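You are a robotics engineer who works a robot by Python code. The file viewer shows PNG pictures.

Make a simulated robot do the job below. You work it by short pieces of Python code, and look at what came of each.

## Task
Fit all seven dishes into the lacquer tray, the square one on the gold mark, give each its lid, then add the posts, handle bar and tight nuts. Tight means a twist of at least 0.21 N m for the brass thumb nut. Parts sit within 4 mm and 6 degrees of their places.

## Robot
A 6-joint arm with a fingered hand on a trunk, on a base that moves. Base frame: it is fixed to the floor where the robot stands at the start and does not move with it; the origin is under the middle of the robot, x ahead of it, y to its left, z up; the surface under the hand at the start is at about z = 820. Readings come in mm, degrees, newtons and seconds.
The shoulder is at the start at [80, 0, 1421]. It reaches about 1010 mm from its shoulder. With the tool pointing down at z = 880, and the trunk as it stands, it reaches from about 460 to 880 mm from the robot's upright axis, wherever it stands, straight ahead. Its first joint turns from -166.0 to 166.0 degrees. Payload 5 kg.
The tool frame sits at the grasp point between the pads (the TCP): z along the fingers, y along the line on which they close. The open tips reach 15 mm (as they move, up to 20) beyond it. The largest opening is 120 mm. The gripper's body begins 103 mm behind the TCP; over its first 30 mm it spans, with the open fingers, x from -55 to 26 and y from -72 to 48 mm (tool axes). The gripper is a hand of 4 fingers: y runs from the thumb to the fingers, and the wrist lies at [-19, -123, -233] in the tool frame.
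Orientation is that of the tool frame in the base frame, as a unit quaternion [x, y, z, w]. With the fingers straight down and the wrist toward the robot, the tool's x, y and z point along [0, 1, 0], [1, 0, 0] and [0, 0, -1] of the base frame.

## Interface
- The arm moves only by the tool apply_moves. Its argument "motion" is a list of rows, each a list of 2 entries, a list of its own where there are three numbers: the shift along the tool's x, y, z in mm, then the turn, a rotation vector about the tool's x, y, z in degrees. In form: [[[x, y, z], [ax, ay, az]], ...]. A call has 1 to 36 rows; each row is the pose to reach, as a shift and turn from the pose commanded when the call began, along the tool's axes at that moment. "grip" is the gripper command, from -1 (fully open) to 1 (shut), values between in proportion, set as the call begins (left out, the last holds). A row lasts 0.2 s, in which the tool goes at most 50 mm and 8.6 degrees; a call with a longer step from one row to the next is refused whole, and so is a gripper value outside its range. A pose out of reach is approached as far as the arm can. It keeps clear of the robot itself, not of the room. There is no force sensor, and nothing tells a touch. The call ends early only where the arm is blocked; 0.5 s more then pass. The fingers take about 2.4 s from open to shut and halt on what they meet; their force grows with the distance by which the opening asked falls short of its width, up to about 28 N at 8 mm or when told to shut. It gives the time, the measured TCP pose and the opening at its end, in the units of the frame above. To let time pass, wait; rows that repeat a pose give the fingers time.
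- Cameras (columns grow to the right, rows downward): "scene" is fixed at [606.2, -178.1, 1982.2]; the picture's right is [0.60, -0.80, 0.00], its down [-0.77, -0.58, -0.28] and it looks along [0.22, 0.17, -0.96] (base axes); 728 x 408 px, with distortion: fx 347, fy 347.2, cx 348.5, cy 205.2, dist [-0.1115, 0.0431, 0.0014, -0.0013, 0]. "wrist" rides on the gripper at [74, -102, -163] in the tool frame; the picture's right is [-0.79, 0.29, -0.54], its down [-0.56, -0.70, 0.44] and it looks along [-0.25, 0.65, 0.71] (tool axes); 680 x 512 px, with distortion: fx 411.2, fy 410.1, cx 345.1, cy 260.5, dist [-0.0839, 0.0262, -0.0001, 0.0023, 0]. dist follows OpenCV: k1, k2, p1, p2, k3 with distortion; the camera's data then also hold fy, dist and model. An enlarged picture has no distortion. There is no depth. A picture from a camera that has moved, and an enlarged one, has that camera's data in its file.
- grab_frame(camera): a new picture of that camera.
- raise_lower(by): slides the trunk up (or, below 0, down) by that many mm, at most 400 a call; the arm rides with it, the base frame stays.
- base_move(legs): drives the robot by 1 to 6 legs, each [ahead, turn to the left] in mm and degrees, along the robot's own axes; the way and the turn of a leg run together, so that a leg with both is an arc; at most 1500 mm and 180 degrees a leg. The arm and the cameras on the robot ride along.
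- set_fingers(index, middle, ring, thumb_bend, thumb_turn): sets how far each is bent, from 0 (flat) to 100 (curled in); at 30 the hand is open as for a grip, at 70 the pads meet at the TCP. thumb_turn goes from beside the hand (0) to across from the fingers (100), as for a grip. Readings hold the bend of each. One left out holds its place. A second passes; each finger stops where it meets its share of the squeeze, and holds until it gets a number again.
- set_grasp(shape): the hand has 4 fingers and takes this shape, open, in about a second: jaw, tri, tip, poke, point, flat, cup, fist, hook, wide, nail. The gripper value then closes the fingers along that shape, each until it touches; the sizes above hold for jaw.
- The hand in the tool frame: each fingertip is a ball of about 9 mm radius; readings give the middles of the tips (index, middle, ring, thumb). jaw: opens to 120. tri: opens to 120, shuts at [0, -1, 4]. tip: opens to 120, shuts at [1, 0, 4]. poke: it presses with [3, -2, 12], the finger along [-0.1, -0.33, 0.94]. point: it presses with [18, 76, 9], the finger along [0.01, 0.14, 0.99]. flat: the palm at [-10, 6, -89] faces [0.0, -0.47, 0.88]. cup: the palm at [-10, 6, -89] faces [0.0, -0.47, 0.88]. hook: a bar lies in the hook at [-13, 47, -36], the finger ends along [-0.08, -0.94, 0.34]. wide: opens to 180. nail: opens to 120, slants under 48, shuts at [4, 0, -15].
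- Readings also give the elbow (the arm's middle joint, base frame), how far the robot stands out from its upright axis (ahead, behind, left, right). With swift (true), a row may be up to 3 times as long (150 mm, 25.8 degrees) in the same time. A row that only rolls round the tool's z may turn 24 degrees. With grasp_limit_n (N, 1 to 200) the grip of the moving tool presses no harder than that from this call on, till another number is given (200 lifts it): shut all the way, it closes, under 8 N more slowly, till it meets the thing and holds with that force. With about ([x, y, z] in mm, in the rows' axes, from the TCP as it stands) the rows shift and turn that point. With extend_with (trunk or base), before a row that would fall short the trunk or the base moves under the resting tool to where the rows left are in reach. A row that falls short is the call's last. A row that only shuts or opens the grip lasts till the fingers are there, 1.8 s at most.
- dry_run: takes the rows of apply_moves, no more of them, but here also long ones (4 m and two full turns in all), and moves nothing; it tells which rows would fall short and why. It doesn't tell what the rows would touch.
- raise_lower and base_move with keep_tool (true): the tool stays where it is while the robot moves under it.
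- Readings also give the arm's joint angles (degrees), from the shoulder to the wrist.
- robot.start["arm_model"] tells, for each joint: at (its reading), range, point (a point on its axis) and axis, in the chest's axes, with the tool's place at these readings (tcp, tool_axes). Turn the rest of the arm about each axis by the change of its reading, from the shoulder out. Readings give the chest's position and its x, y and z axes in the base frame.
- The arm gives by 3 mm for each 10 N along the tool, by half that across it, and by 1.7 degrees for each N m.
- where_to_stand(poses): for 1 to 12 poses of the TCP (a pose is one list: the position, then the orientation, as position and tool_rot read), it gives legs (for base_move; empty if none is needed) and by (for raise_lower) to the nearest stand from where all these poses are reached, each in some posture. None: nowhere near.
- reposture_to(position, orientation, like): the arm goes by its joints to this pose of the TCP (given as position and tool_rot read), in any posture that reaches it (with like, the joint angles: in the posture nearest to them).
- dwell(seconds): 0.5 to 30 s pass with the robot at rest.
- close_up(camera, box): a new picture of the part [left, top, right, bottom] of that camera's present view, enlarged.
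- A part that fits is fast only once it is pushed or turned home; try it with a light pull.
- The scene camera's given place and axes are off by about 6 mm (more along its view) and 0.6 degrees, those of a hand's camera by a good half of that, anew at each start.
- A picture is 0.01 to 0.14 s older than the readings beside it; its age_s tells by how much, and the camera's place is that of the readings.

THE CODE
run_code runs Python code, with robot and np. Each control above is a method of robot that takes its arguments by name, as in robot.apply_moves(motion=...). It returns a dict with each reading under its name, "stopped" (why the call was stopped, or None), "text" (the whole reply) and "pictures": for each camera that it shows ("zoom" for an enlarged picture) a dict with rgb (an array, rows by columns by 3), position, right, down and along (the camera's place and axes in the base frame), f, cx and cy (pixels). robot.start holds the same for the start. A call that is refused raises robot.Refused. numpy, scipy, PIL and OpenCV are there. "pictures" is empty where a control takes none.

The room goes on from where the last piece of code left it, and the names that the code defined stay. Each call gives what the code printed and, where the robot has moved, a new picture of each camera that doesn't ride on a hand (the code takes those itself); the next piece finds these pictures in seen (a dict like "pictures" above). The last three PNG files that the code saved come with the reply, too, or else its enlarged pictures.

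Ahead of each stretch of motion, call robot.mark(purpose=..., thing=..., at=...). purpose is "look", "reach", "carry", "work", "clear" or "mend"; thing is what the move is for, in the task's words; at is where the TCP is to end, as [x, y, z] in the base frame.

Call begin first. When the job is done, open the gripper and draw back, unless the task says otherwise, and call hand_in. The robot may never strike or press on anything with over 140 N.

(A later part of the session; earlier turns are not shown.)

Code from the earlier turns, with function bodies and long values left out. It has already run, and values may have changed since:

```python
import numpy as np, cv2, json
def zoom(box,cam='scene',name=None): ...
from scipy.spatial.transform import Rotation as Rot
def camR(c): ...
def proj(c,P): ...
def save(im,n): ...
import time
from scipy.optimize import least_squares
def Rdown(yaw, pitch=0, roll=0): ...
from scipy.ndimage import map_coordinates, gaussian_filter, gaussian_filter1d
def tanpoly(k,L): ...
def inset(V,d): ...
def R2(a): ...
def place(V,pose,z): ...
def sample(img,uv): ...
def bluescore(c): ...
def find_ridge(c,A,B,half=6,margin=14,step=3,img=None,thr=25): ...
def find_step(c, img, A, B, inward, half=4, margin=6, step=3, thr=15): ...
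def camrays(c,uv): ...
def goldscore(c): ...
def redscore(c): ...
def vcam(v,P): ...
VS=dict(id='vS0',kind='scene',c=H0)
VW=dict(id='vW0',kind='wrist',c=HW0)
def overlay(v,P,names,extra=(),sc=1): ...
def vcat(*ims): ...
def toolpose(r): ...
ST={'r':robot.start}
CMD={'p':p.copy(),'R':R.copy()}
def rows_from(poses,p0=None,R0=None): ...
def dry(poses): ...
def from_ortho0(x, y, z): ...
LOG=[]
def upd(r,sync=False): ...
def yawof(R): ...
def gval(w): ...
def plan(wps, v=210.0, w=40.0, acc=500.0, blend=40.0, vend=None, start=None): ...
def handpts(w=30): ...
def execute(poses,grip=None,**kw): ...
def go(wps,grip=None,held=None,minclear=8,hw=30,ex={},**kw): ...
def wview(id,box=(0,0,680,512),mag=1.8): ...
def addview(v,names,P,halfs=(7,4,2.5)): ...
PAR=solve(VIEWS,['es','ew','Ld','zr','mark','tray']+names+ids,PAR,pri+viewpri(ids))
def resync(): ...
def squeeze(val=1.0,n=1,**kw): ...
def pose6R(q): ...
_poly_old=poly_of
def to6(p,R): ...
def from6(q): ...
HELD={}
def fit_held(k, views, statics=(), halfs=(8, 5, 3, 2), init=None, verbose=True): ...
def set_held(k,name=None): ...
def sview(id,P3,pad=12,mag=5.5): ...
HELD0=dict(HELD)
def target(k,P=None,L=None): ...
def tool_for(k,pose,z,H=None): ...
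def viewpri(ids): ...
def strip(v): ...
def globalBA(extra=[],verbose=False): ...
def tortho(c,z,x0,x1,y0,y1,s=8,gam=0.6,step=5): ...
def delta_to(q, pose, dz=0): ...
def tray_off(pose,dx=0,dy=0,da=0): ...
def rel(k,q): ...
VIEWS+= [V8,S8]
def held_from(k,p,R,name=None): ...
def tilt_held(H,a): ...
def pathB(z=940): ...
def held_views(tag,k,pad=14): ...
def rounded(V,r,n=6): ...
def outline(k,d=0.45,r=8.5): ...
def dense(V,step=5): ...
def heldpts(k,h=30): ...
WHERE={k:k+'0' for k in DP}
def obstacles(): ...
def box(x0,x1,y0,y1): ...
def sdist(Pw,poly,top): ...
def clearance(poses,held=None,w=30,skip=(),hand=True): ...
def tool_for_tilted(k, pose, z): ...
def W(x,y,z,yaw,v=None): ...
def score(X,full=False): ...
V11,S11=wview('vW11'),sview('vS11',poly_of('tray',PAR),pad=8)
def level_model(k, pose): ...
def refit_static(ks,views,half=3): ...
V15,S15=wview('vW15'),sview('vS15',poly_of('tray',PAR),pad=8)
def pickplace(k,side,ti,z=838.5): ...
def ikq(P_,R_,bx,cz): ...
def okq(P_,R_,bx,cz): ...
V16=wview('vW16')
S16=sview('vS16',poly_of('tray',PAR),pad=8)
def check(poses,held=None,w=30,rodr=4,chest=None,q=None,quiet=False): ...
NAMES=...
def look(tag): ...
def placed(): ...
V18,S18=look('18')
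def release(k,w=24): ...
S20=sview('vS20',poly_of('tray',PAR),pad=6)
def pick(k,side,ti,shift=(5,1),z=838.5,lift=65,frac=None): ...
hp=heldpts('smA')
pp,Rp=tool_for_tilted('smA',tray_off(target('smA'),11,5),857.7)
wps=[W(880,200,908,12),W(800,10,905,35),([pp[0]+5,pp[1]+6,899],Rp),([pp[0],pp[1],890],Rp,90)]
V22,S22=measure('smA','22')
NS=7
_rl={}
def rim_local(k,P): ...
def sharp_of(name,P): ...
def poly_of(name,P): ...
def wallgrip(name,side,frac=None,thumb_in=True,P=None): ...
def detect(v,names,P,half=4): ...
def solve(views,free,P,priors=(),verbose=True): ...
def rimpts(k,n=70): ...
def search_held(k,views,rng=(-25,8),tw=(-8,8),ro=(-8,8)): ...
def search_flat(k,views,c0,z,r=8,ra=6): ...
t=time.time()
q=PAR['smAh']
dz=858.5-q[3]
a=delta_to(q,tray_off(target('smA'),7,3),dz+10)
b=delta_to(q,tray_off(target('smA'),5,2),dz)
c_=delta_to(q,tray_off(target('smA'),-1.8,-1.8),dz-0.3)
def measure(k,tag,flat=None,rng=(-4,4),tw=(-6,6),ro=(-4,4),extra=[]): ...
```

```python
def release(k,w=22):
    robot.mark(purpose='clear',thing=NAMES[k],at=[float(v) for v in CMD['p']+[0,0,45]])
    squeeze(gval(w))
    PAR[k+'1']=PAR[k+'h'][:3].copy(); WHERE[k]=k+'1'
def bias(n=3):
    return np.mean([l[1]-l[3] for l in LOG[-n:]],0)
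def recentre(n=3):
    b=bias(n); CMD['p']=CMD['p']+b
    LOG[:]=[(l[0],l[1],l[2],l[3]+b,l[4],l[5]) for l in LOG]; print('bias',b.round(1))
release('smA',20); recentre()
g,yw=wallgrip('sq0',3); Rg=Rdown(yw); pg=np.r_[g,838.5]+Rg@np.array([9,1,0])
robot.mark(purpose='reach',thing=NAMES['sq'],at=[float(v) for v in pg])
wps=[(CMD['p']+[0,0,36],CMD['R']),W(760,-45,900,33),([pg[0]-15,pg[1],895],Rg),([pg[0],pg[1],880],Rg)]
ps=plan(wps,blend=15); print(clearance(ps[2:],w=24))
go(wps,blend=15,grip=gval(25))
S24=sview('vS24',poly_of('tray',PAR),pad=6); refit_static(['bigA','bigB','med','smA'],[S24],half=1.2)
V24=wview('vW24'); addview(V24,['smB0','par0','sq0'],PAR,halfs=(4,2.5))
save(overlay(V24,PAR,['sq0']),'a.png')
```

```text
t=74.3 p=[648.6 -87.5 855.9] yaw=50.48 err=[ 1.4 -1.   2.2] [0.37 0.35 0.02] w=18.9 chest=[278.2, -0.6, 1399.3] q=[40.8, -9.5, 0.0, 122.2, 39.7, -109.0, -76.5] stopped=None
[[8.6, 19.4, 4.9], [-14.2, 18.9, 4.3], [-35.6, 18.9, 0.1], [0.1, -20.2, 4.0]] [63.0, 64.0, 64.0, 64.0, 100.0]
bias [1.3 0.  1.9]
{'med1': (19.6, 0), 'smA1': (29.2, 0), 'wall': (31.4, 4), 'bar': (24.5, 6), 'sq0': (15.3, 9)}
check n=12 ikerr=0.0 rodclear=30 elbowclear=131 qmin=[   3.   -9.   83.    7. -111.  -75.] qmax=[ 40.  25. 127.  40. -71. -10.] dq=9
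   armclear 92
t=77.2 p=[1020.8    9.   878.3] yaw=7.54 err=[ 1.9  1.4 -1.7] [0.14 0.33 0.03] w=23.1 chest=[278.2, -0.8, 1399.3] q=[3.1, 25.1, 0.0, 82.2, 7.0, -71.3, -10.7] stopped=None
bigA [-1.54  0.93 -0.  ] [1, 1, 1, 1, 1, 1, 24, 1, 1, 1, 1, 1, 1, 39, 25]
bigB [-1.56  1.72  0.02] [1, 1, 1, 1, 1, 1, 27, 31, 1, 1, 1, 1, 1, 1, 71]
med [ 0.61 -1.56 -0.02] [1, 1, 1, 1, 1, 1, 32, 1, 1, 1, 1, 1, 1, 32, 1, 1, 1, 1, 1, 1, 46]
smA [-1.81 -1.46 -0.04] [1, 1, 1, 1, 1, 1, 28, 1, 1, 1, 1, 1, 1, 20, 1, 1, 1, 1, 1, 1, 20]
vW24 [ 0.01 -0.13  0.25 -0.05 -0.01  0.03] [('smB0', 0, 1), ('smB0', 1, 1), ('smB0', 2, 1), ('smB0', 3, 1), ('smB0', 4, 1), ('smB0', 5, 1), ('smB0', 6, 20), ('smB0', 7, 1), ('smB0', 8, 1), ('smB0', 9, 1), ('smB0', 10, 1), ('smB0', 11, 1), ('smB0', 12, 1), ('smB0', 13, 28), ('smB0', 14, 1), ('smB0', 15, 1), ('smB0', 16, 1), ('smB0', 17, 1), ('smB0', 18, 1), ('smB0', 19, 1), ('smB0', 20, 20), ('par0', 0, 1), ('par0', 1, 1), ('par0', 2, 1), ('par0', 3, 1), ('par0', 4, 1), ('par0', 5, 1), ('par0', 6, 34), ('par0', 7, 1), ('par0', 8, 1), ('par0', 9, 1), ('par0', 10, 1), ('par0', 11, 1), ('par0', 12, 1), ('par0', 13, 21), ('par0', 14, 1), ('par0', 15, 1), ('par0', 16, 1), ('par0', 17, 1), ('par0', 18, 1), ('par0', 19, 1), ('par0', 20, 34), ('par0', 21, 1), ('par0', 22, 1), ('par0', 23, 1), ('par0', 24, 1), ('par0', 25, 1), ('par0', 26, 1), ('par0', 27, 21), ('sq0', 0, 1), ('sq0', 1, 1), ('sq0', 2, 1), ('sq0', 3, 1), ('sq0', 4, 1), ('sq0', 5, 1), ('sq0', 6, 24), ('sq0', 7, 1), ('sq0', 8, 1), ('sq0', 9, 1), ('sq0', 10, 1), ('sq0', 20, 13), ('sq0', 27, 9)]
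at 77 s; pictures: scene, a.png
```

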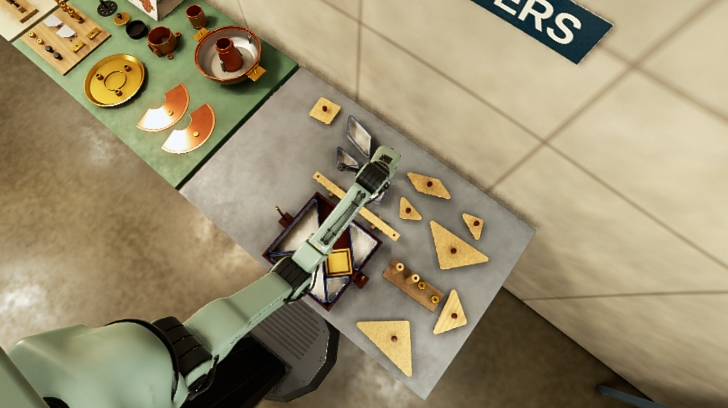

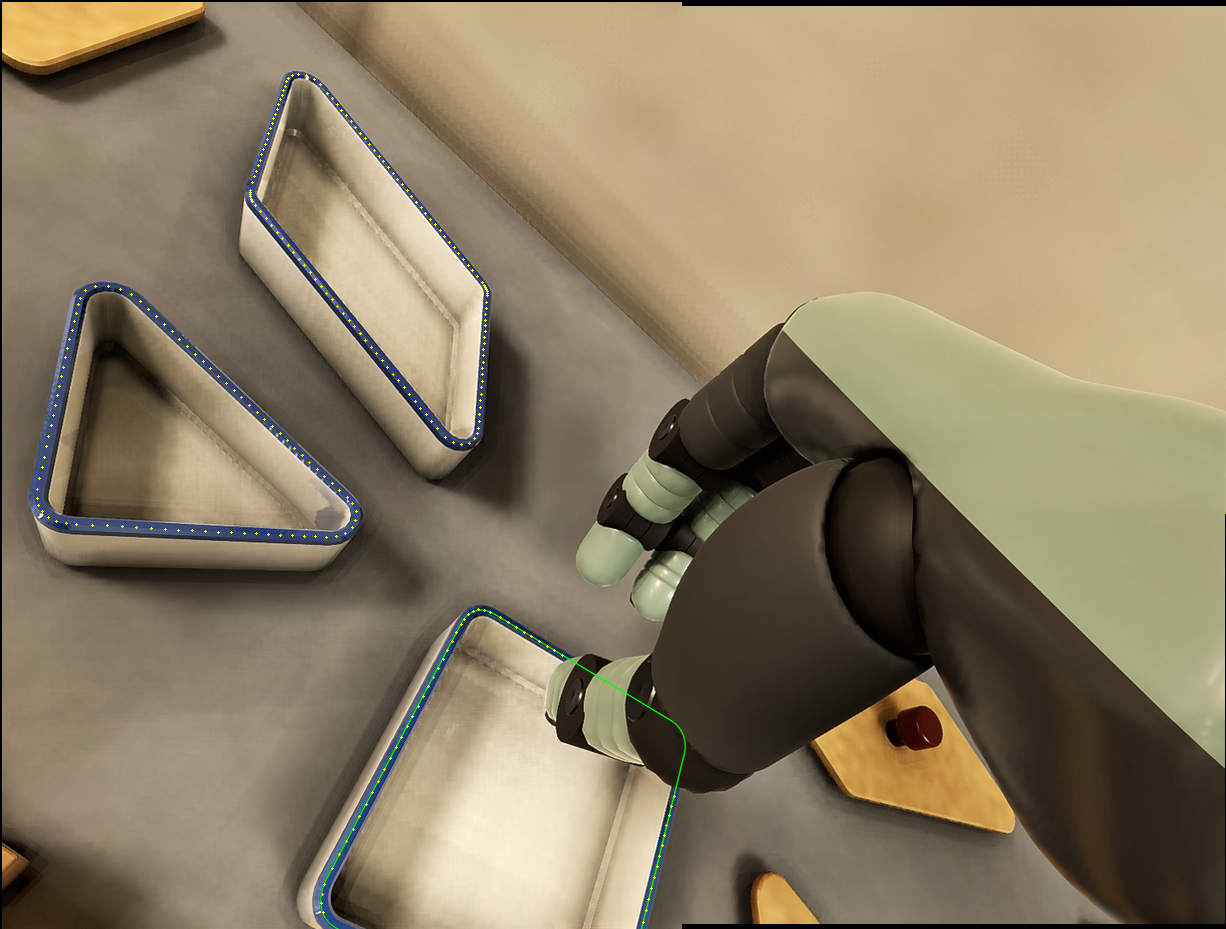

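```python
def addview(v,names,P,halfs=(7,4,2.5)):
    P[v['id']]=np.zeros(6)
    for h in halfs:
        detect(v,names,P,half=h)
        P.update(solve([v],[v['id']],P,[lambda Q:Q[v['id']]/np.array([4,4,4,.5,.5,.5])],verbose=False))
    print(v['id'],P[v['id']].round(2),sum(len(o[2]) for o in v['obs']))
def refit_static(ks,views,half=1.2):
    for h in (half+1,1.5):
        for v in views: detect(v,[k+'1' for k in ks],PAR,half=h)
        ids=[v['id'] for v in views if v['kind']=='wrist']
        for i in ids: PAR.setdefault(i,np.zeros(6))
        q0={k:PAR[k+'1'].copy() for k in ks}
        PAR.update(solve(views,[k+'1' for k in ks]+ids,PAR,viewpri(ids)+[(lambda Q,k=k:(Q[k+'1']-q0[k])/np.array([3,3,2.])) for k in ks],verbose=False))
    for k in ks: print(k,rel(k,PAR[k+'1']),sum(len(o[2]) for v in views for o in v['obs'] if o[0]==k+'1'))
def turn_held(k,ax,az):
    D=Rot.from_euler('xz',[ax,az],degrees=True).as_matrix(); piv=np.array([0,0,4.]); H=HELD[k]; HELD[k]=(D@(H[0]-piv)+piv,D@H[1])
WHERE['sq']=None
go([(np.r_[pg[:2]-1,839],Rg)],v=110)
squeeze(n=4); set_held('sq'); HELD0['sq']=HELD['sq']; turn_held('sq',-8,7); hp=heldpts('sq')
pp,Rp=tool_for_tilted('sq',tray_off(target('sq'),6,6),858.5); print(pp,yawof(Rp))
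robot.mark(purpose='carry',thing=NAMES['sq'],at=[float(v) for v in pp])
wps=[(CMD['p']+[0,0,75],CMD['R'],120),([pp[0]+25,pp[1]+2,916],Rp),([pp[0],pp[1],904],Rp,90)]
ps=plan(wps,v=190,acc=400,blend=20); print(clearance(ps[2:],hp,w=3))
go(wps,held=hp,hw=3,v=190,acc=400,blend=20)
V25,S25=measure('sq','25',rng=(-8,8),tw=(-8,6),ro=(-6,6),extra=['mark'])
```

```text
check n=3 ikerr=0.0 rodclear=188 elbowclear=158 qmin=[  3.  24.  77.   7. -70. -11.] qmax=[  3.  25.  81.   7. -65. -11.] dq=3
   armclear 107
t=78.0 p=[1018.7    6.7  840.1] yaw=7.70 err=[0.8 0.1 1.1] [0.23 0.26 0.19] w=23.5 chest=[278.3, -0.2, 1401.1] q=[3.2, 24.0, 0.0, 77.4, 7.4, -65.3, -11.6] stopped=None
t=79.6 p=[1019.     6.7  839.7] yaw=7.87 err=[1.1 0.1 0.7] [0.23 0.26 0.36] w=0.0 chest=[278.7, -0.2, 1400.8] q=[3.2, 24.0, 0.0, 77.3, 7.4, -65.3, -11.7] stopped=None
[[5.1, 6.1, 3.2], [-14.1, 6.4, 4.1], [-35.5, 6.7, 0.6], [-0.2, -9.2, 2.5]] [71.0, 71.0, 71.0, 70.0, 100.0]
[731.54095234 -21.88099743 852.15774097] 50.72137394843701
{'bar': (17.7, 0), 'wall': (24.1, 10), 'med1': (10.2, 10), 'bigA1': (9.9, 10), 'bigB1': (20.8, 10), 'smA1': (18.0, 10)}
check n=13 ikerr=0.0 rodclear=42 elbowclear=133 qmin=[   3.   -2.   79.    7. -106.  -58.] qmax=[ 23.  25. 123.  37. -67. -10.] dq=7
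   armclear 97
t=82.7 p=[732.5 -22.8 904.4] yaw=50.63 err=[ 1.  -0.9  0.4] [ 0.25  0.03 -0.09] w=0.0 chest=[279.5, 0.0, 1401.4] q=[23.0, -1.7, 0.0, 123.2, 37.2, -105.8, -58.0] stopped=None
sqh [703.66, -59.47, -4.25, 908.69, 3.39, -1.46] +- [0.24, 0.18, 0.21, 0.61, 0.42, 0.8]
vW25 [0.15, 0.42, -0.06, -0.11, 0.04, -0.15] +- [0.36, 0.28, 0.23, 0.06, 0.08, 0.04]
vW25/bigA1:0.11/66 vW25/bigB1:0.14/154 vW25/mark:0.05/8 vW25/med1:0.07/25 vW25/sqh:0.14/67 vS25/sqh:0.24/28
REL [ 5.18  5.06 -2.6 ] z 905.1 912.3
{'wall': (29.2, 0), 'bigA1': (18.3, 0), 'bigB1': (23.7, 0), 'med1': (17.1, 0), 'smA1': (20.0, 0)} [[3.7, 8.4, 3.8], [-15.8, 6.3, 3.8], [-36.1, 3.0, -1.3], [0.6, -8.9, 2.4]]
at 83 s; pictures: scene, a.png, b.png
```

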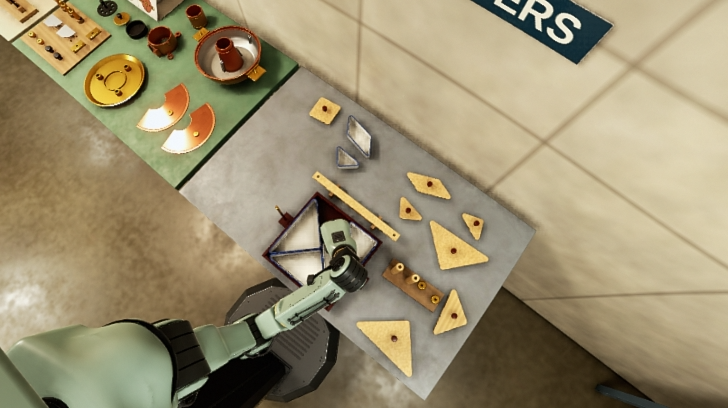

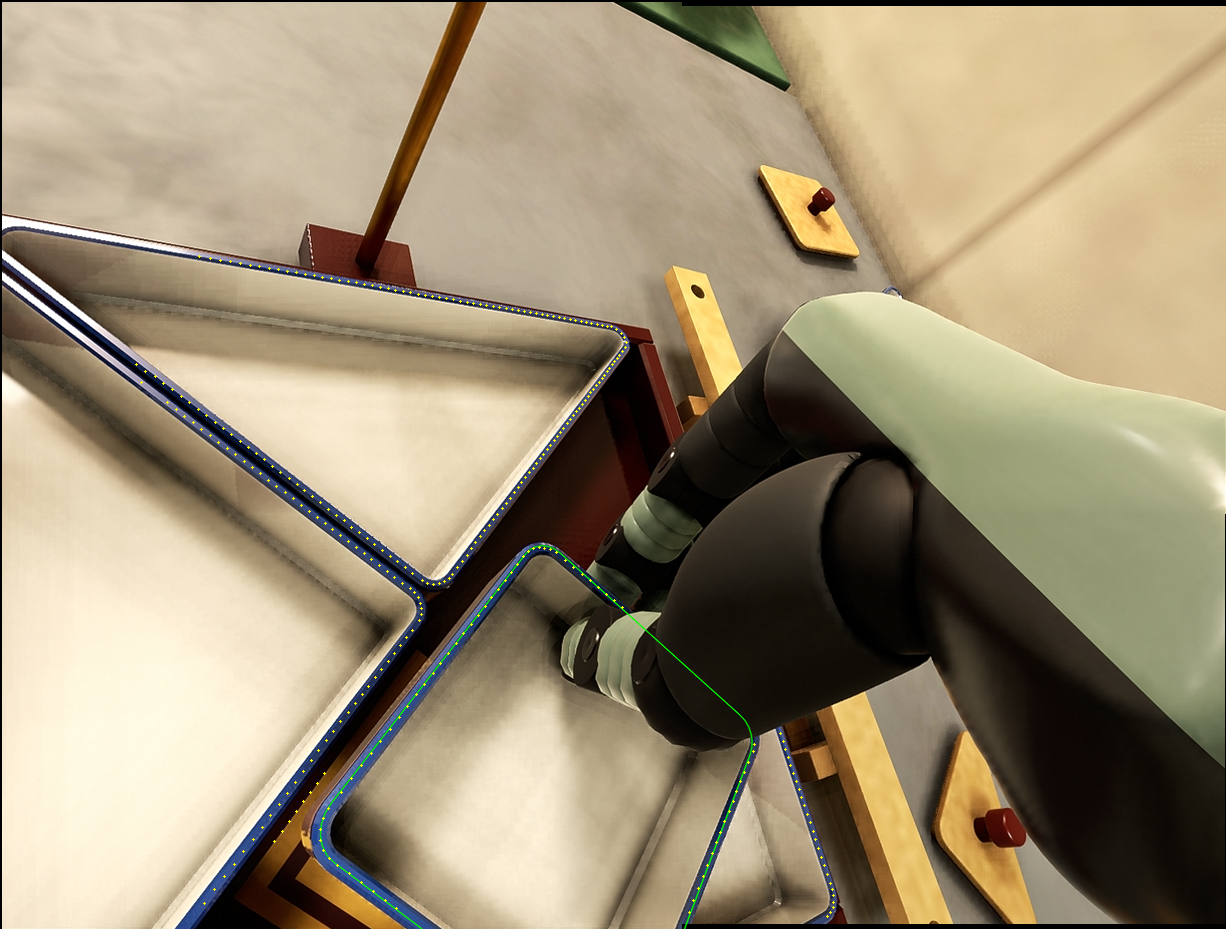

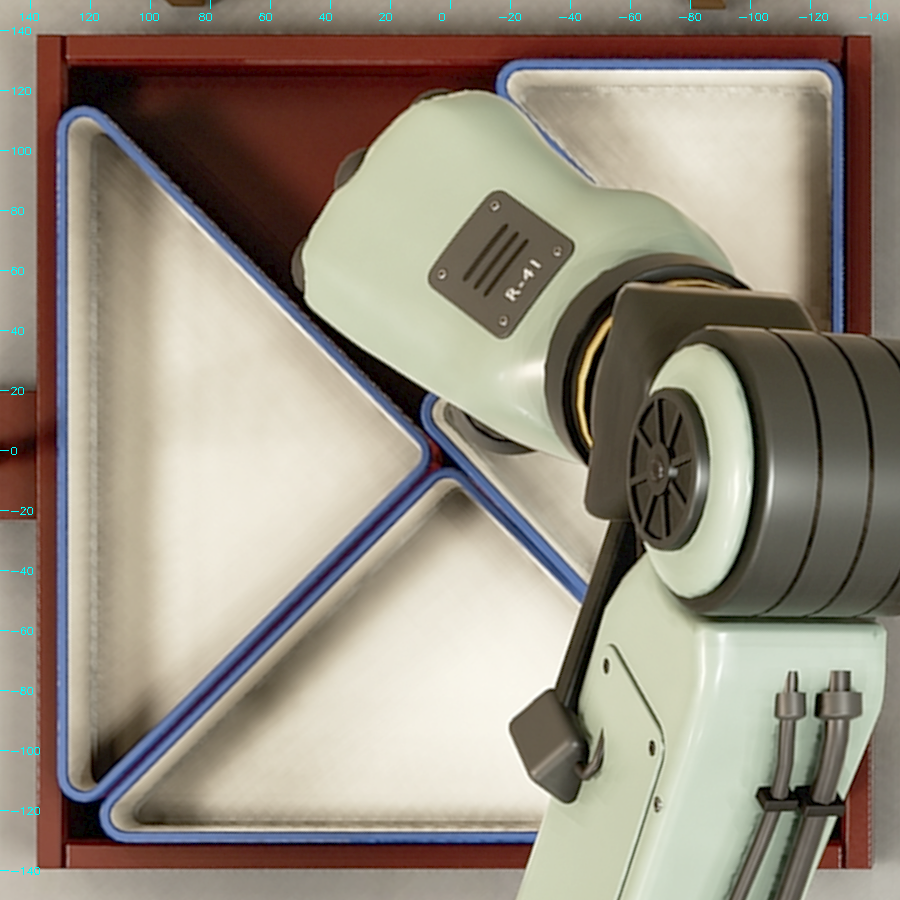

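```python
def grip_rim_z(k):
    tp,_=toolpose(ST['r']); V=poly_of(k+'h',PAR); V=np.concatenate([np.linspace(V[i],V[(i+1)%len(V)],20) for i in range(len(V))])
    return V[np.argmin(np.linalg.norm(V[:,:2]-tp[:2],axis=1)),2]
q=PAR['sqh']; dz=858.3-grip_rim_z('sq'); print(dz)
a=delta_to(q,tray_off(target('sq'),4,4),-10); b=delta_to(q,tray_off(target('sq'),4,4),dz); c_=delta_to(q,tray_off(target('sq'),-1.0,-1.0),dz)
print(clearance([a,b],heldpts('sq'),w=3))
go([a+(40,),b+(45,),c_+(25,)],blend=3,hw=3,w=20)
V26,S26=measure('sq','26',flat=tray_off(target('sq'),0,0))
```

```text
-53.20149836053656
{'wall': (10.0, 1), 'floor': (-5.6, 1), 'bigA1': (0.9, 1), 'bigB1': (5.2, 1), 'med1': (3.1, 1), 'smA1': (8.2, 1)}
check n=10 ikerr=0.0 rodclear=31 elbowclear=162 qmin=[  23.   -5.  116.   36. -106.  -67.] qmax=[  24.   -2.  123.   37. -100.  -59.] dq=1
   armclear 51
t=85.2 p=[723.  -26.  852.5] yaw=53.28 err=[-0.4  0.5  1.7] [ 0.29  0.51 -0.05] w=0.0 chest=[279.1, 0.0, 1401.4] q=[24.0, -4.2, 0.0, 116.5, 36.9, -100.8, -66.2] stopped=None
sqh [701.54, -63.23, 1.78, 858.86, 0.22, 0.54] +- [0.2, 0.17, 0.19, 0.41, 0.32, 0.57]
vW26 [-0.83, 0.26, 1.01, -0.06, -0.03, -0.16] +- [0.25, 0.22, 0.21, 0.06, 0.06, 0.04]
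vW26/bigA1:0.06/68 vW26/bigB1:0.13/154 vW26/med1:0.05/40 vW26/smA1:0.18/5 vW26/sqh:0.08/64 vS26/sqh:0.08/30
REL [3.17 1.24 3.43] z 858.3 859.4
{'wall': (7.2, 0), 'floor': (0.8, 0), 'bigA1': (1.6, 0), 'bigB1': (8.6, 0), 'med1': (-0.5, 0), 'smA1': (3.8, 0)} [[15.9, 6.3, 5.1], [-13.8, 6.0, 5.0], [-35.9, 5.0, -0.5], [2.0, -9.5, 3.0]]
at 85 s; pictures: scene, a.png, b.png
```

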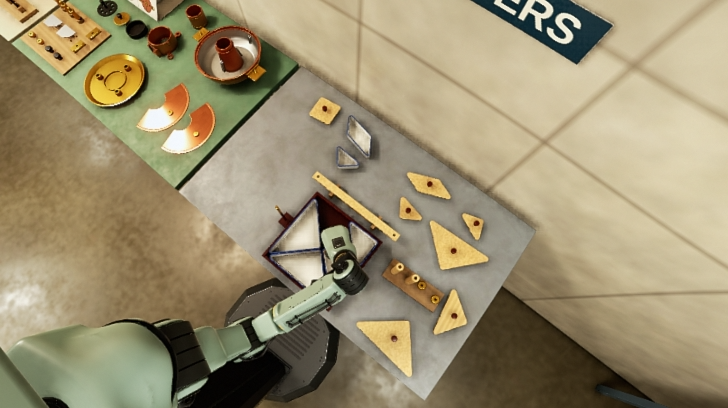

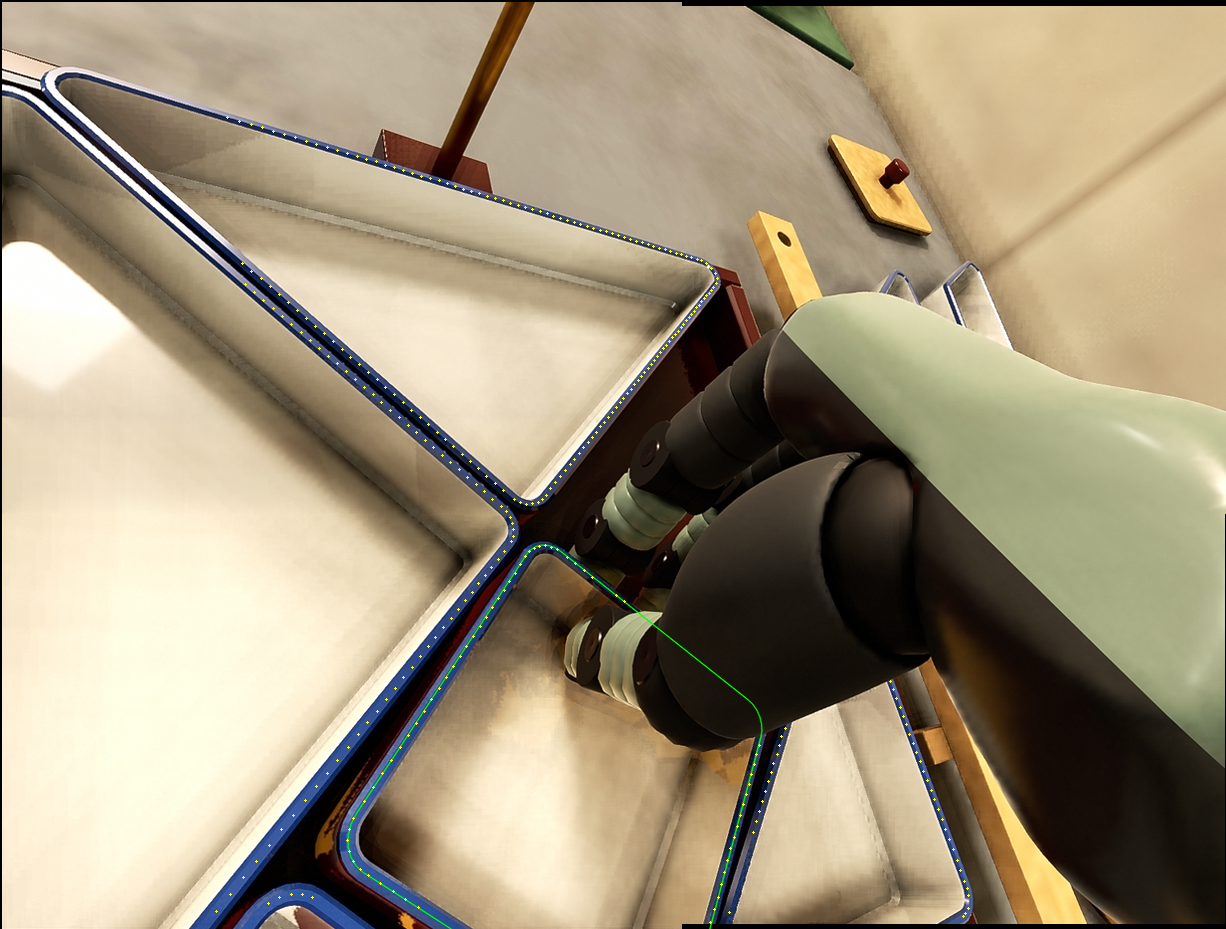

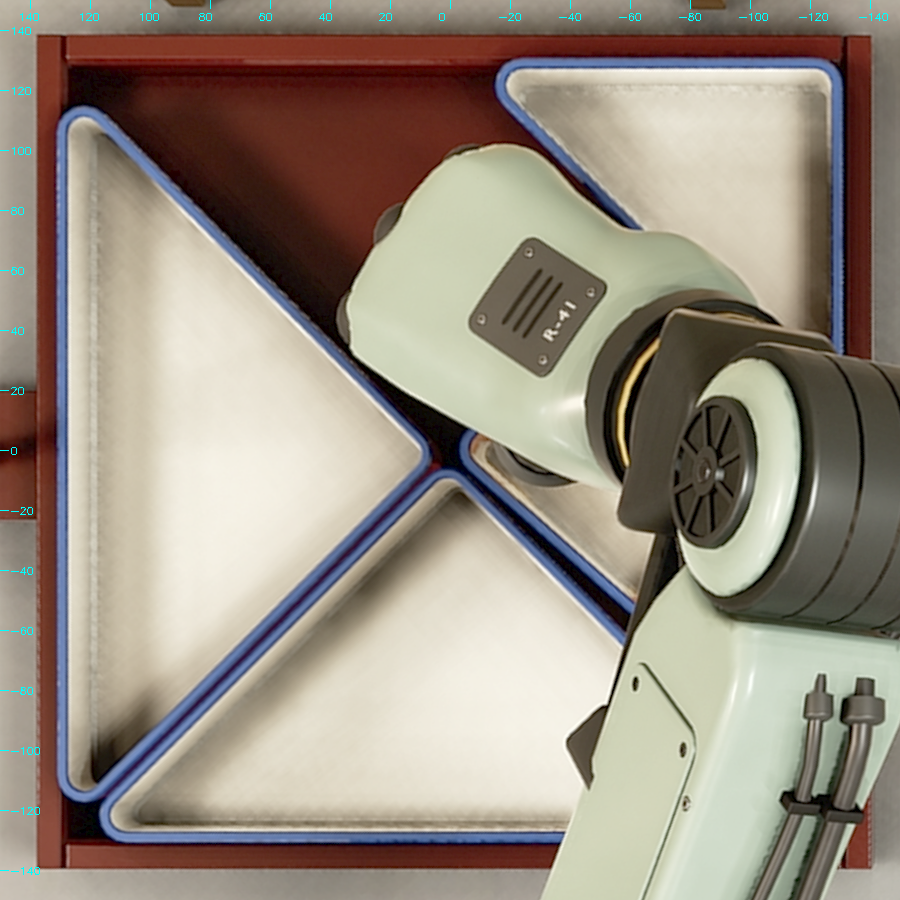

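```python
p,R=delta_to(PAR['sqh'],tray_off(target('sq'),-1.0,-1.0,0),0.3)
go([(p,R)],v=20,w=8,hw=3)
V27,S27=measure('sq','27',flat=tray_off(target('sq'),0,0))
```

```text
check n=3 ikerr=0.0 rodclear=30 elbowclear=174 qmin=[  24.   -6.  117.   36. -100.  -66.] qmax=[ 25.  -5. 118.  36. -99. -65.] dq=1
   armclear 52
t=86.3 p=[721.8 -28.9 852.2] yaw=50.01 err=[0.4 1.1 1.1] [0.37 0.35 0.12] w=0.0 chest=[279.2, 0.0, 1401.3] q=[24.6, -5.4, 0.0, 117.7, 36.2, -99.3, -64.2] stopped=None
sqh [697.7, -66.25, -1.7, 858.93, 0.38, 0.37] +- [0.21, 0.18, 0.19, 0.41, 0.33, 0.54]
vW27 [0.52, 0.22, -1.22, -0.05, -0.09, -0.24] +- [0.25, 0.22, 0.18, 0.05, 0.06, 0.03]
vW27/bigA1:0.08/69 vW27/bigB1:0.13/159 vW27/med1:0.08/44 vW27/smA1:0.28/5 vW27/sqh:0.09/61 vS27/sqh:0.05/29
REL [-0.58 -1.89 -0.05] z 858.5 859.3
{'wall': (4.1, 0), 'floor': (1.1, 0), 'bigA1': (3.2, 0), 'bigB1': (11.7, 0), 'med1': (1.0, 0), 'smA1': (1.0, 0)} [[3.6, 7.6, 4.9], [-13.8, 7.1, 3.8], [-35.9, 5.0, -0.5], [-1.7, -8.3, 3.6]]
at 86 s; pictures: scene, a.png, b.png
```

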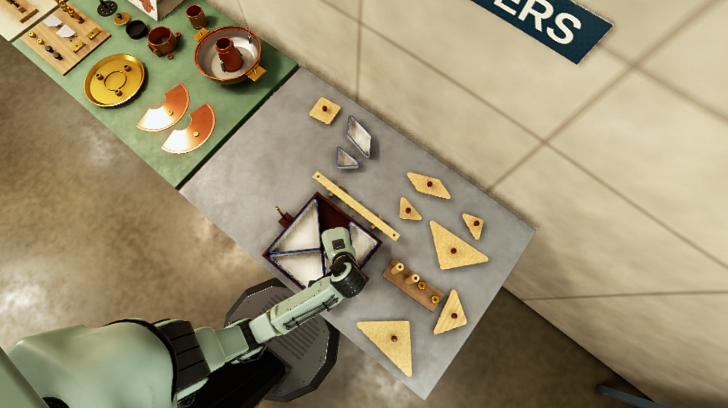

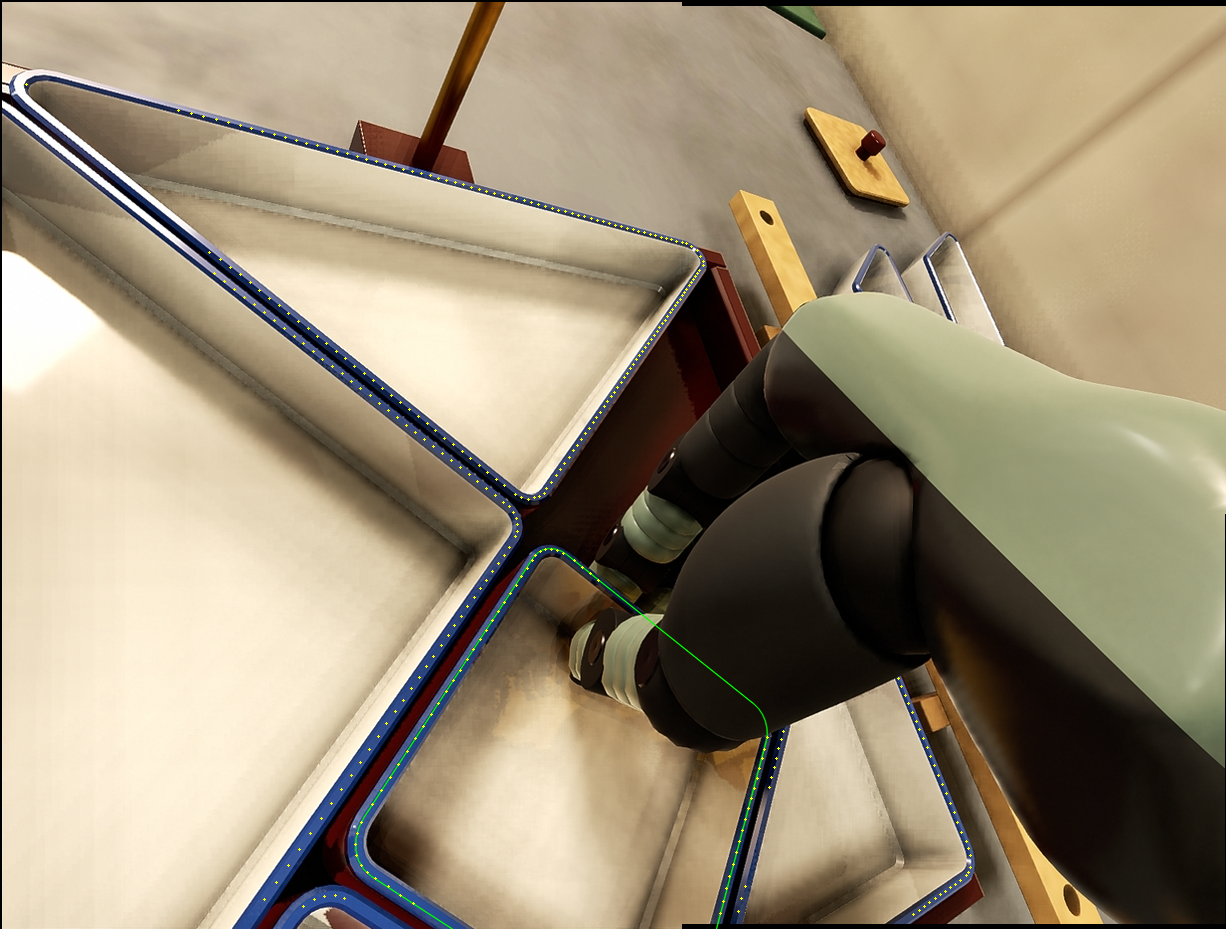

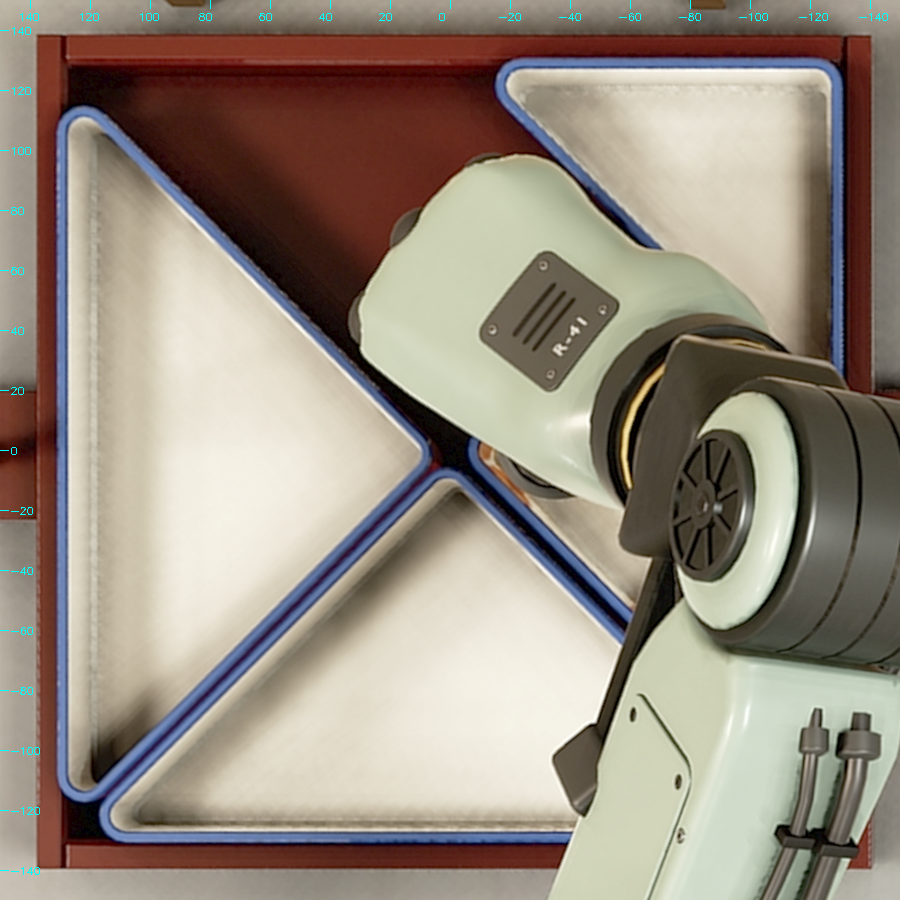

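```python
release('sq',22); recentre()
g,yw=wallgrip('smB0',1); Rg=Rdown(yw); pg=np.r_[g,839]+Rg@np.array([8,0,0])
robot.mark(purpose='reach',thing=NAMES['smB'],at=[float(v) for v in pg])
wps=[(CMD['p']+[0,0,45],CMD['R']),W(820,15,903,30),([pg[0]-15,pg[1]-6,895],Rg),([pg[0],pg[1],878],Rg)]
ps=plan(wps,blend=15); print(clearance(ps[2:],w=24), clearance([(pg,Rg)],w=24))
go(wps,blend=15,grip=gval(25))
S28=sview('vS28',poly_of('tray',PAR),pad=6); refit_static(['bigA','bigB','med','smA','sq'],[S28],half=1.2)
V28=wview('vW28'); addview(V28,['smB0','par0'],PAR,halfs=(4,2.5))
save(overlay(V28,PAR,['smB0']),'a.png')
```

```text
t=88.0 p=[722.  -29.  852.2] yaw=50.01 err=[0.6 1.  1.1] [0.16 0.43 0.12] w=28.1 chest=[279.0, 0.1, 1401.4] q=[24.5, -5.3, 0.0, 117.7, 36.1, -99.3, -64.1] stopped=None
[[8.1, 20.4, 4.8], [-14.9, 19.3, 4.2], [-35.6, 20.2, 0.3], [-0.4, -26.1, 3.8]] [63.0, 63.0, 63.0, 59.0, 100.0]
bias [0.2 0.9 1.3]
{'wall': (35.6, 1), 'med1': (23.2, 0), 'sq1': (30.3, 0), 'bar': (27.0, 4), 'smB0': (13.3, 8), 'par0': (20.8, 8)} {'smB0': (-25.7, 0), 'par0': (1.7, 0)}
check n=11 ikerr=0.0 rodclear=38 elbowclear=132 qmin=[ -14.   -5.   80.  -12. -104.  -63.] qmax=[ 24.  26. 123.  36. -71.  20.] dq=10
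   armclear 63
t=90.8 p=[1019.7  140.1  876.1] yaw=-6.00 err=[-0.   0.2 -1.9] [ 0.44  0.71 -0.25] w=23.8 chest=[279.3, 0.0, 1401.4] q=[-13.7, 26.6, 0.0, 79.5, -11.9, -71.7, 20.1] stopped=None
bigA [-1.6   0.75  0.02] 131
bigB [-1.64  1.64  0.01] 82
med [ 1.09 -1.51  0.13] 128
smA [-1.85 -1.55 -0.01] 86
sq [-0.81 -1.71  0.49] 120
vW28 [ 0.8  -1.82  0.77  0.44  0.15 -0.01] 135
at 91 s; pictures: scene, a.png
```

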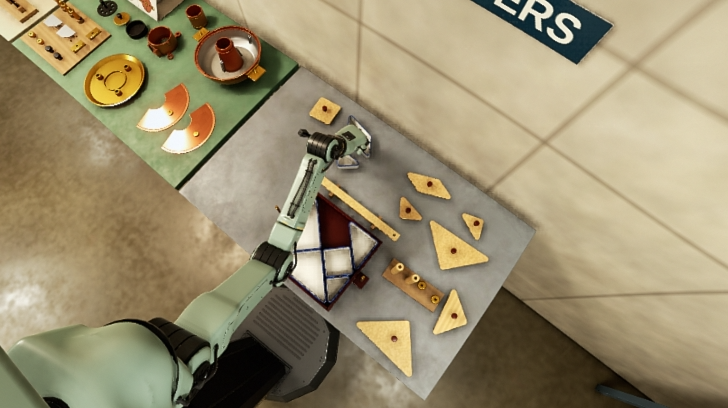

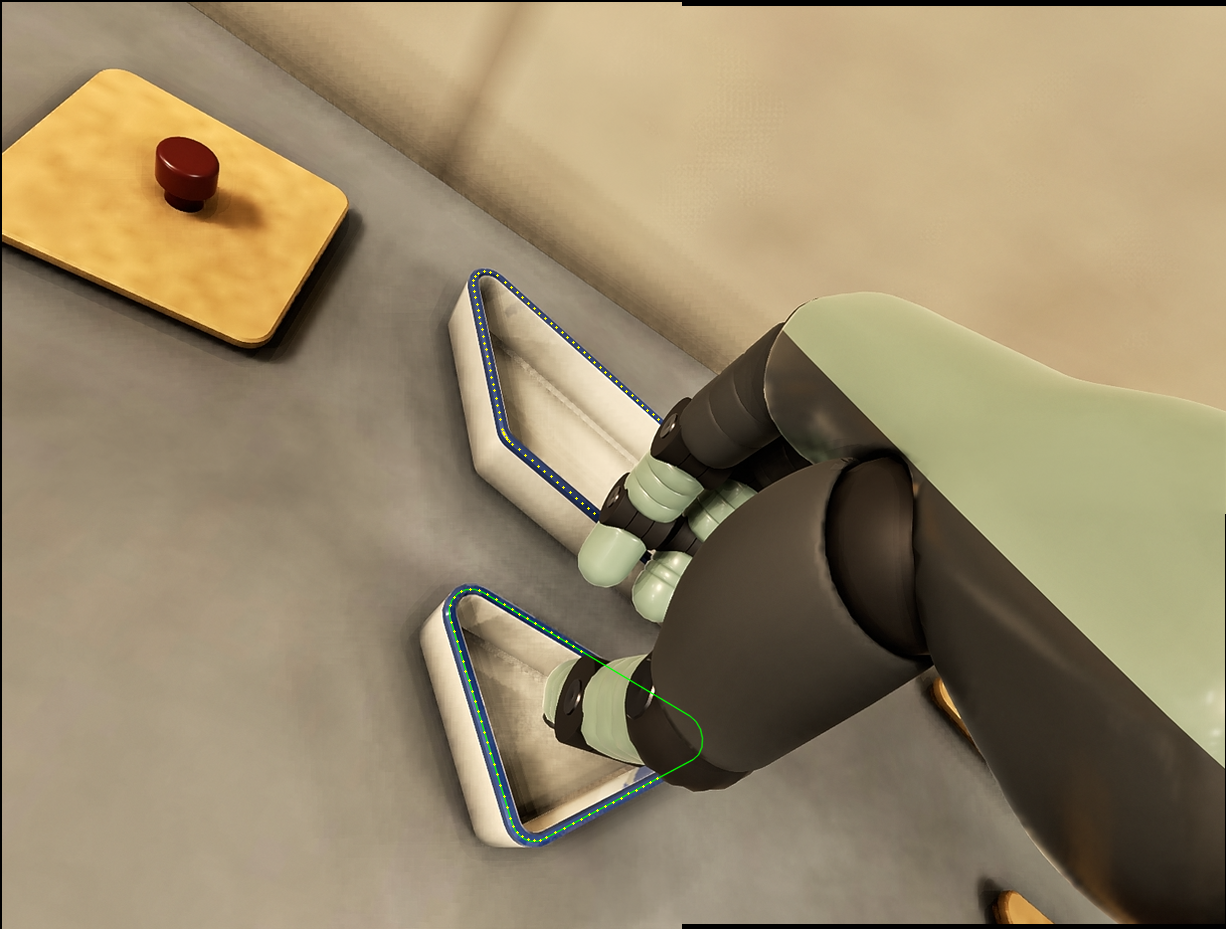

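```python
ZL=zoom([0,20,210,200],cam='wrist',name='c.png'); VZL=dict(id='vW28',kind='wrist',c=ZL)
WHERE['smB']=None
pg2=pg+Rg@np.array([0,-1.5,0])
go([(pg2,Rg)],v=80,grip=gval(19))
squeeze(n=4); set_held('smB'); HELD0['smB']=HELD['smB']; turn_held('smB',0,8); hp=heldpts('smB')
pp,Rp=tool_for_tilted('smB',tray_off(target('smB'),9,0),858.5); print(pp,yawof(Rp))
robot.mark(purpose='carry',thing=NAMES['smB'],at=[float(v) for v in pp])
wps=[(CMD['p']+[0,0,68],CMD['R'],120),([pp[0]+25,pp[1]+10,908],Rp),([pp[0],pp[1],895],Rp,90)]
ps=plan(wps,v=190,acc=400,blend=20); print(clearance(ps[2:],hp,w=3))
go(wps,held=hp,hw=3,v=190,acc=400,blend=20)
V29,S29=measure('smB','29',rng=(-6,10),tw=(-8,6),ro=(-6,6))
```

```text
check n=3 ikerr=0.0 rodclear=139 elbowclear=165 qmin=[-14.  25.  75. -13. -69.  20.] qmax=[-14.  26.  78. -13. -65.  21.] dq=2
   armclear 48
t=91.8 p=[1016.   137.9  836.9] yaw=-6.08 err=[-2.2 -2.2 -2.1] [ 0.35  0.47 -0.32] w=18.9 chest=[279.4, 0.1, 1401.4] q=[-13.7, 25.3, 0.0, 75.1, -12.4, -66.0, 21.3] stopped=None
t=93.1 p=[1015.4  138.4  838.3] yaw=-5.91 err=[-2.8 -1.7 -0.7] [ 0.5   0.3  -0.16] w=7.1 chest=[279.5, -0.5, 1400.3] q=[-13.7, 25.3, 0.0, 75.2, -12.3, -66.0, 21.3] stopped=None
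[[7.7, 12.1, 4.1], [-14.8, 12.0, 3.6], [-36.3, 12.3, 0.5], [1.8, -3.9, 1.7]] [69.0, 69.0, 69.0, 70.0, 100.0]
[768.0070076    4.61384883 850.62130762] 6.184681428398858
{'bar': (30.3, 2), 'wall': (36.1, 5), 'med1': (17.4, 10), 'bigB1': (16.8, 10), 'bigA1': (24.1, 10), 'sq1': (16.6, 10)}
check n=13 ikerr=0.0 rodclear=74 elbowclear=131 qmin=[-14.  -9.  77. -13. -85. -10.] qmax=[  5.  26. 129.   7. -67.  21.] dq=7
   armclear 52
t=96.1 p=[766.7   4.2 894.6] yaw=6.00 err=[-1.3 -0.4 -0.4] [ 0.15  0.17 -0.18] w=7.1 chest=[279.8, -0.6, 1400.3] q=[5.6, -8.8, 0.0, 128.6, 7.1, -83.6, -10.0] stopped=None
smBh [754.84, -0.72, 1.5, 904.32, -2.08, 5.96] +- [0.18, 0.16, 0.38, 0.44, 0.91, 0.44]
vW29 [0.23, -0.76, 0.86, -0.05, -0.01, -0.01] +- [0.28, 0.35, 0.17, 0.08, 0.06, 0.05]
vW29/bigA1:0.06/10 vW29/bigB1:0.04/107 vW29/med1:0.10/50 vW29/smBh:0.09/58 vW29/sq1:0.10/44 vS29/smBh:0.09/12
REL [11.39  0.39  3.15] z 900.8 908.3
{'bigA1': (27.4, 0), 'bigB1': (15.3, 0), 'med1': (17.6, 0), 'sq1': (19.3, 0)} [[9.6, 12.0, 4.1], [-14.8, 12.0, 3.6], [-35.1, 11.1, 0.1], [1.8, -3.9, 1.7]]
at 96 s; pictures: scene, c.png, a.png, b.png
```

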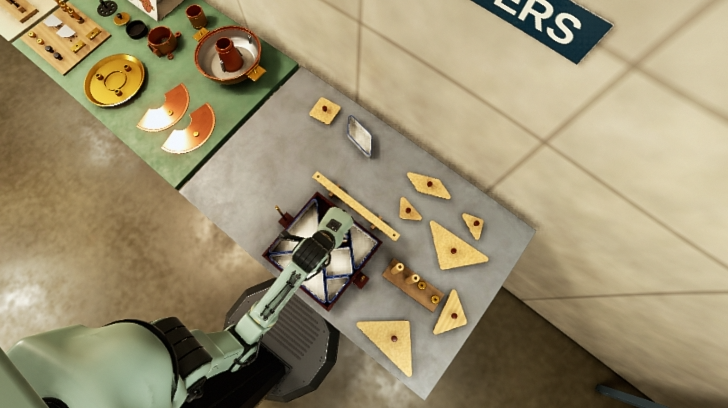

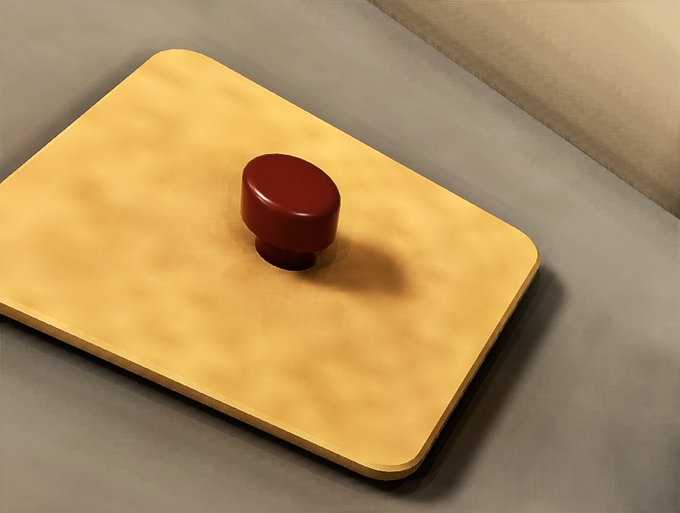

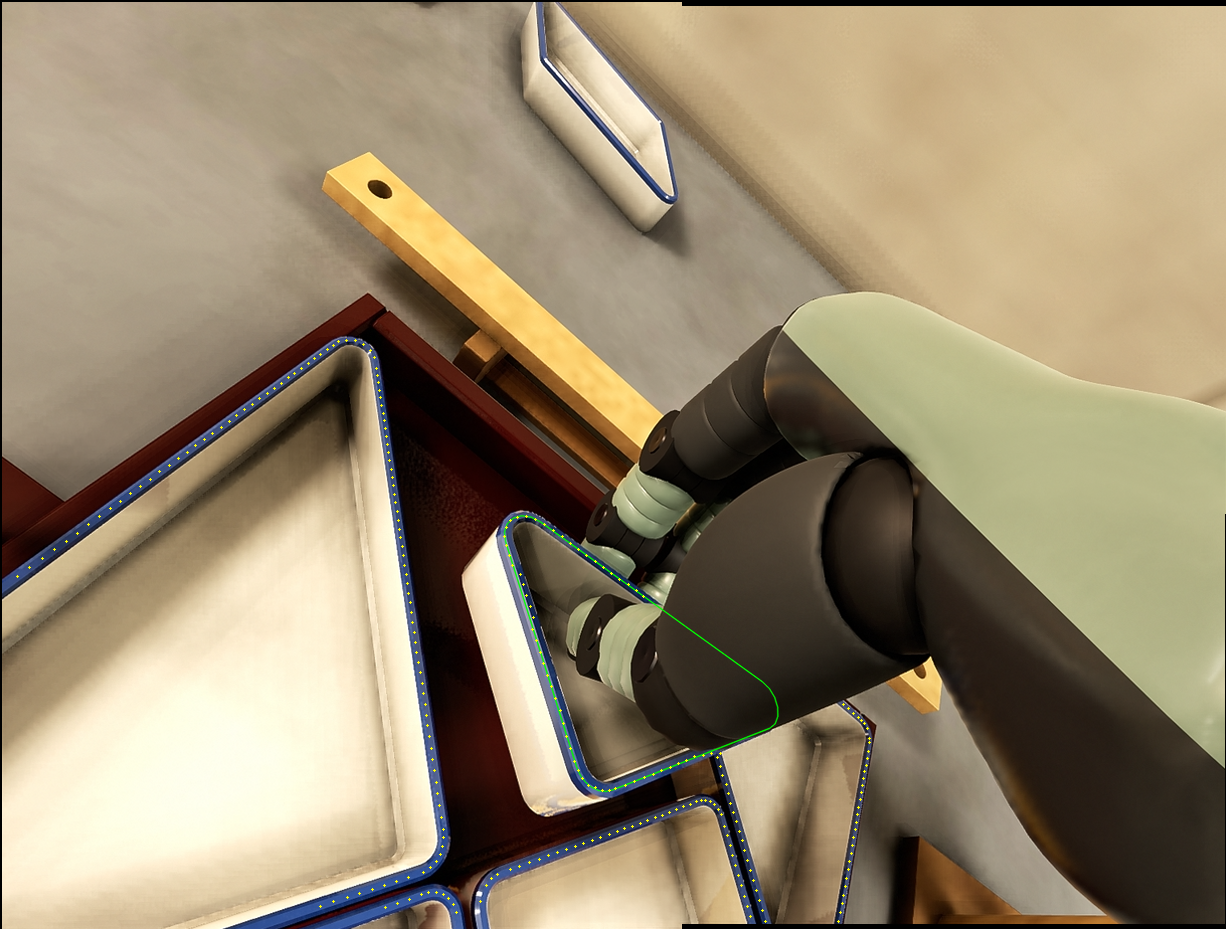

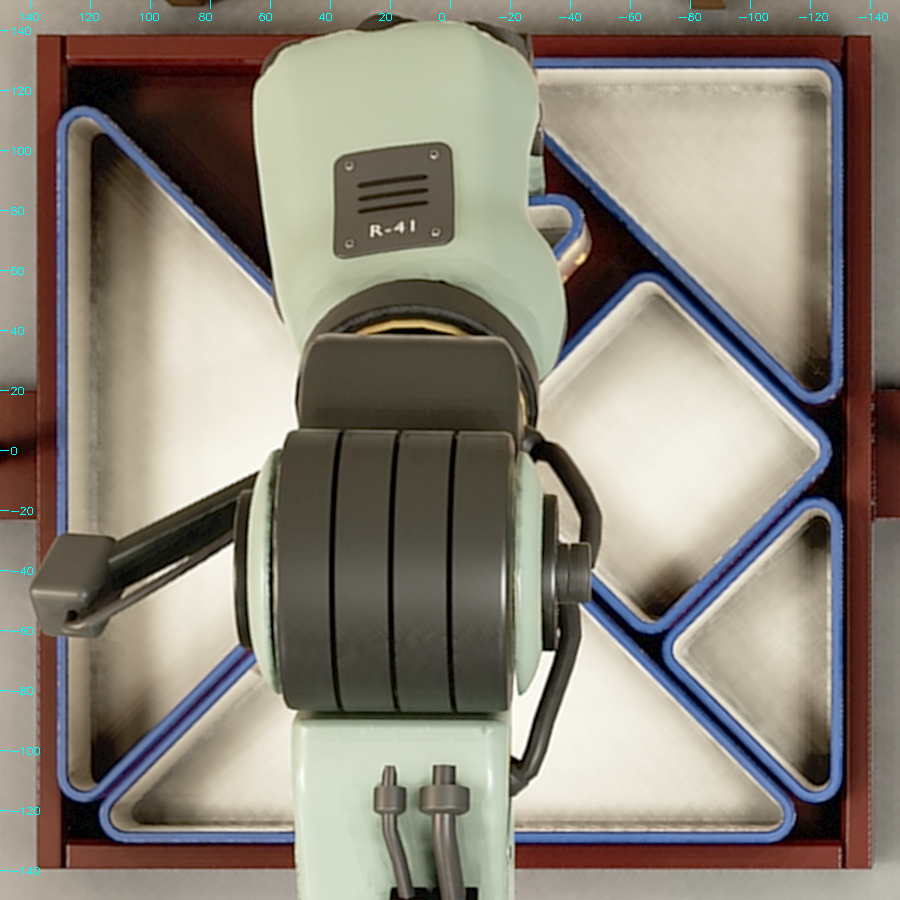

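```python
def delta3(q,pose,z):
    p0,R0=from6(q); p1,R1=from6([pose[0],pose[1],pose[2],z,0,0]); D=R1@R0.T
    return D@(CMD['p']-p0)+p1, D@CMD['R']
q=PAR['smBh']; T_=target('smB')
a=delta3(q,tray_off(T_,6,0),890); b=delta3(q,tray_off(T_,4.5,0),859); c_=delta3(q,tray_off(T_,-2.4,0),858.7)
print(clearance([a,b,c_],heldpts('smB'),w=3))
go([a+(50,),b+(50,),c_+(25,)],blend=3,hw=3,w=20)
V30,S30=measure('smB','30',flat=tray_off(T_,-2,0))
```

```text
{'floor': (1.6, 2), 'bigA1': (8.5, 2), 'bigB1': (1.6, 2), 'med1': (3.7, 1), 'sq1': (1.7, 2), 'wall': (38.0, 1)}
check n=12 ikerr=0.0 rodclear=85 elbowclear=197 qmin=[  6. -17. 125.   7. -82. -10.] qmax=[  6. -10. 129.   8. -66.  -9.] dq=2
   armclear 125
t=99.0 p=[757.2   3.9 851.9] yaw=2.84 err=[ 1.8 -0.2  0.9] [ 0.12  0.2  -0.11] w=7.1 chest=[279.9, -0.5, 1400.3] q=[6.5, -16.7, 0.0, 125.0, 8.3, -66.1, -9.3] stopped=None
smBh [742.8, -0.86, 0.65, 858.56, 0.42, 0.62] +- [0.18, 0.13, 0.31, 0.38, 0.71, 0.43]
vW30 [-0.96, 1.41, -0.62, 0.04, 0.08, -0.01] +- [0.23, 0.3, 0.14, 0.09, 0.06, 0.04]
vW30/bigA1:0.05/22 vW30/bigB1:0.06/115 vW30/med1:0.14/41 vW30/smBh:0.07/56 vW30/sq1:0.09/54 vS30/smBh:0.10/15
REL [-0.64 -0.1   2.3 ] z 858.0 859.0
{'floor': (0.6, 0), 'bigA1': (9.0, 0), 'bigB1': (0.8, 0), 'med1': (7.1, 0), 'sq1': (1.2, 0)} [[10.7, 12.0, 3.9], [-14.8, 12.0, 3.6], [-35.5, 12.0, -0.2], [1.8, -3.9, 1.7]]
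at 99 s; pictures: scene, a.png, b.png
```

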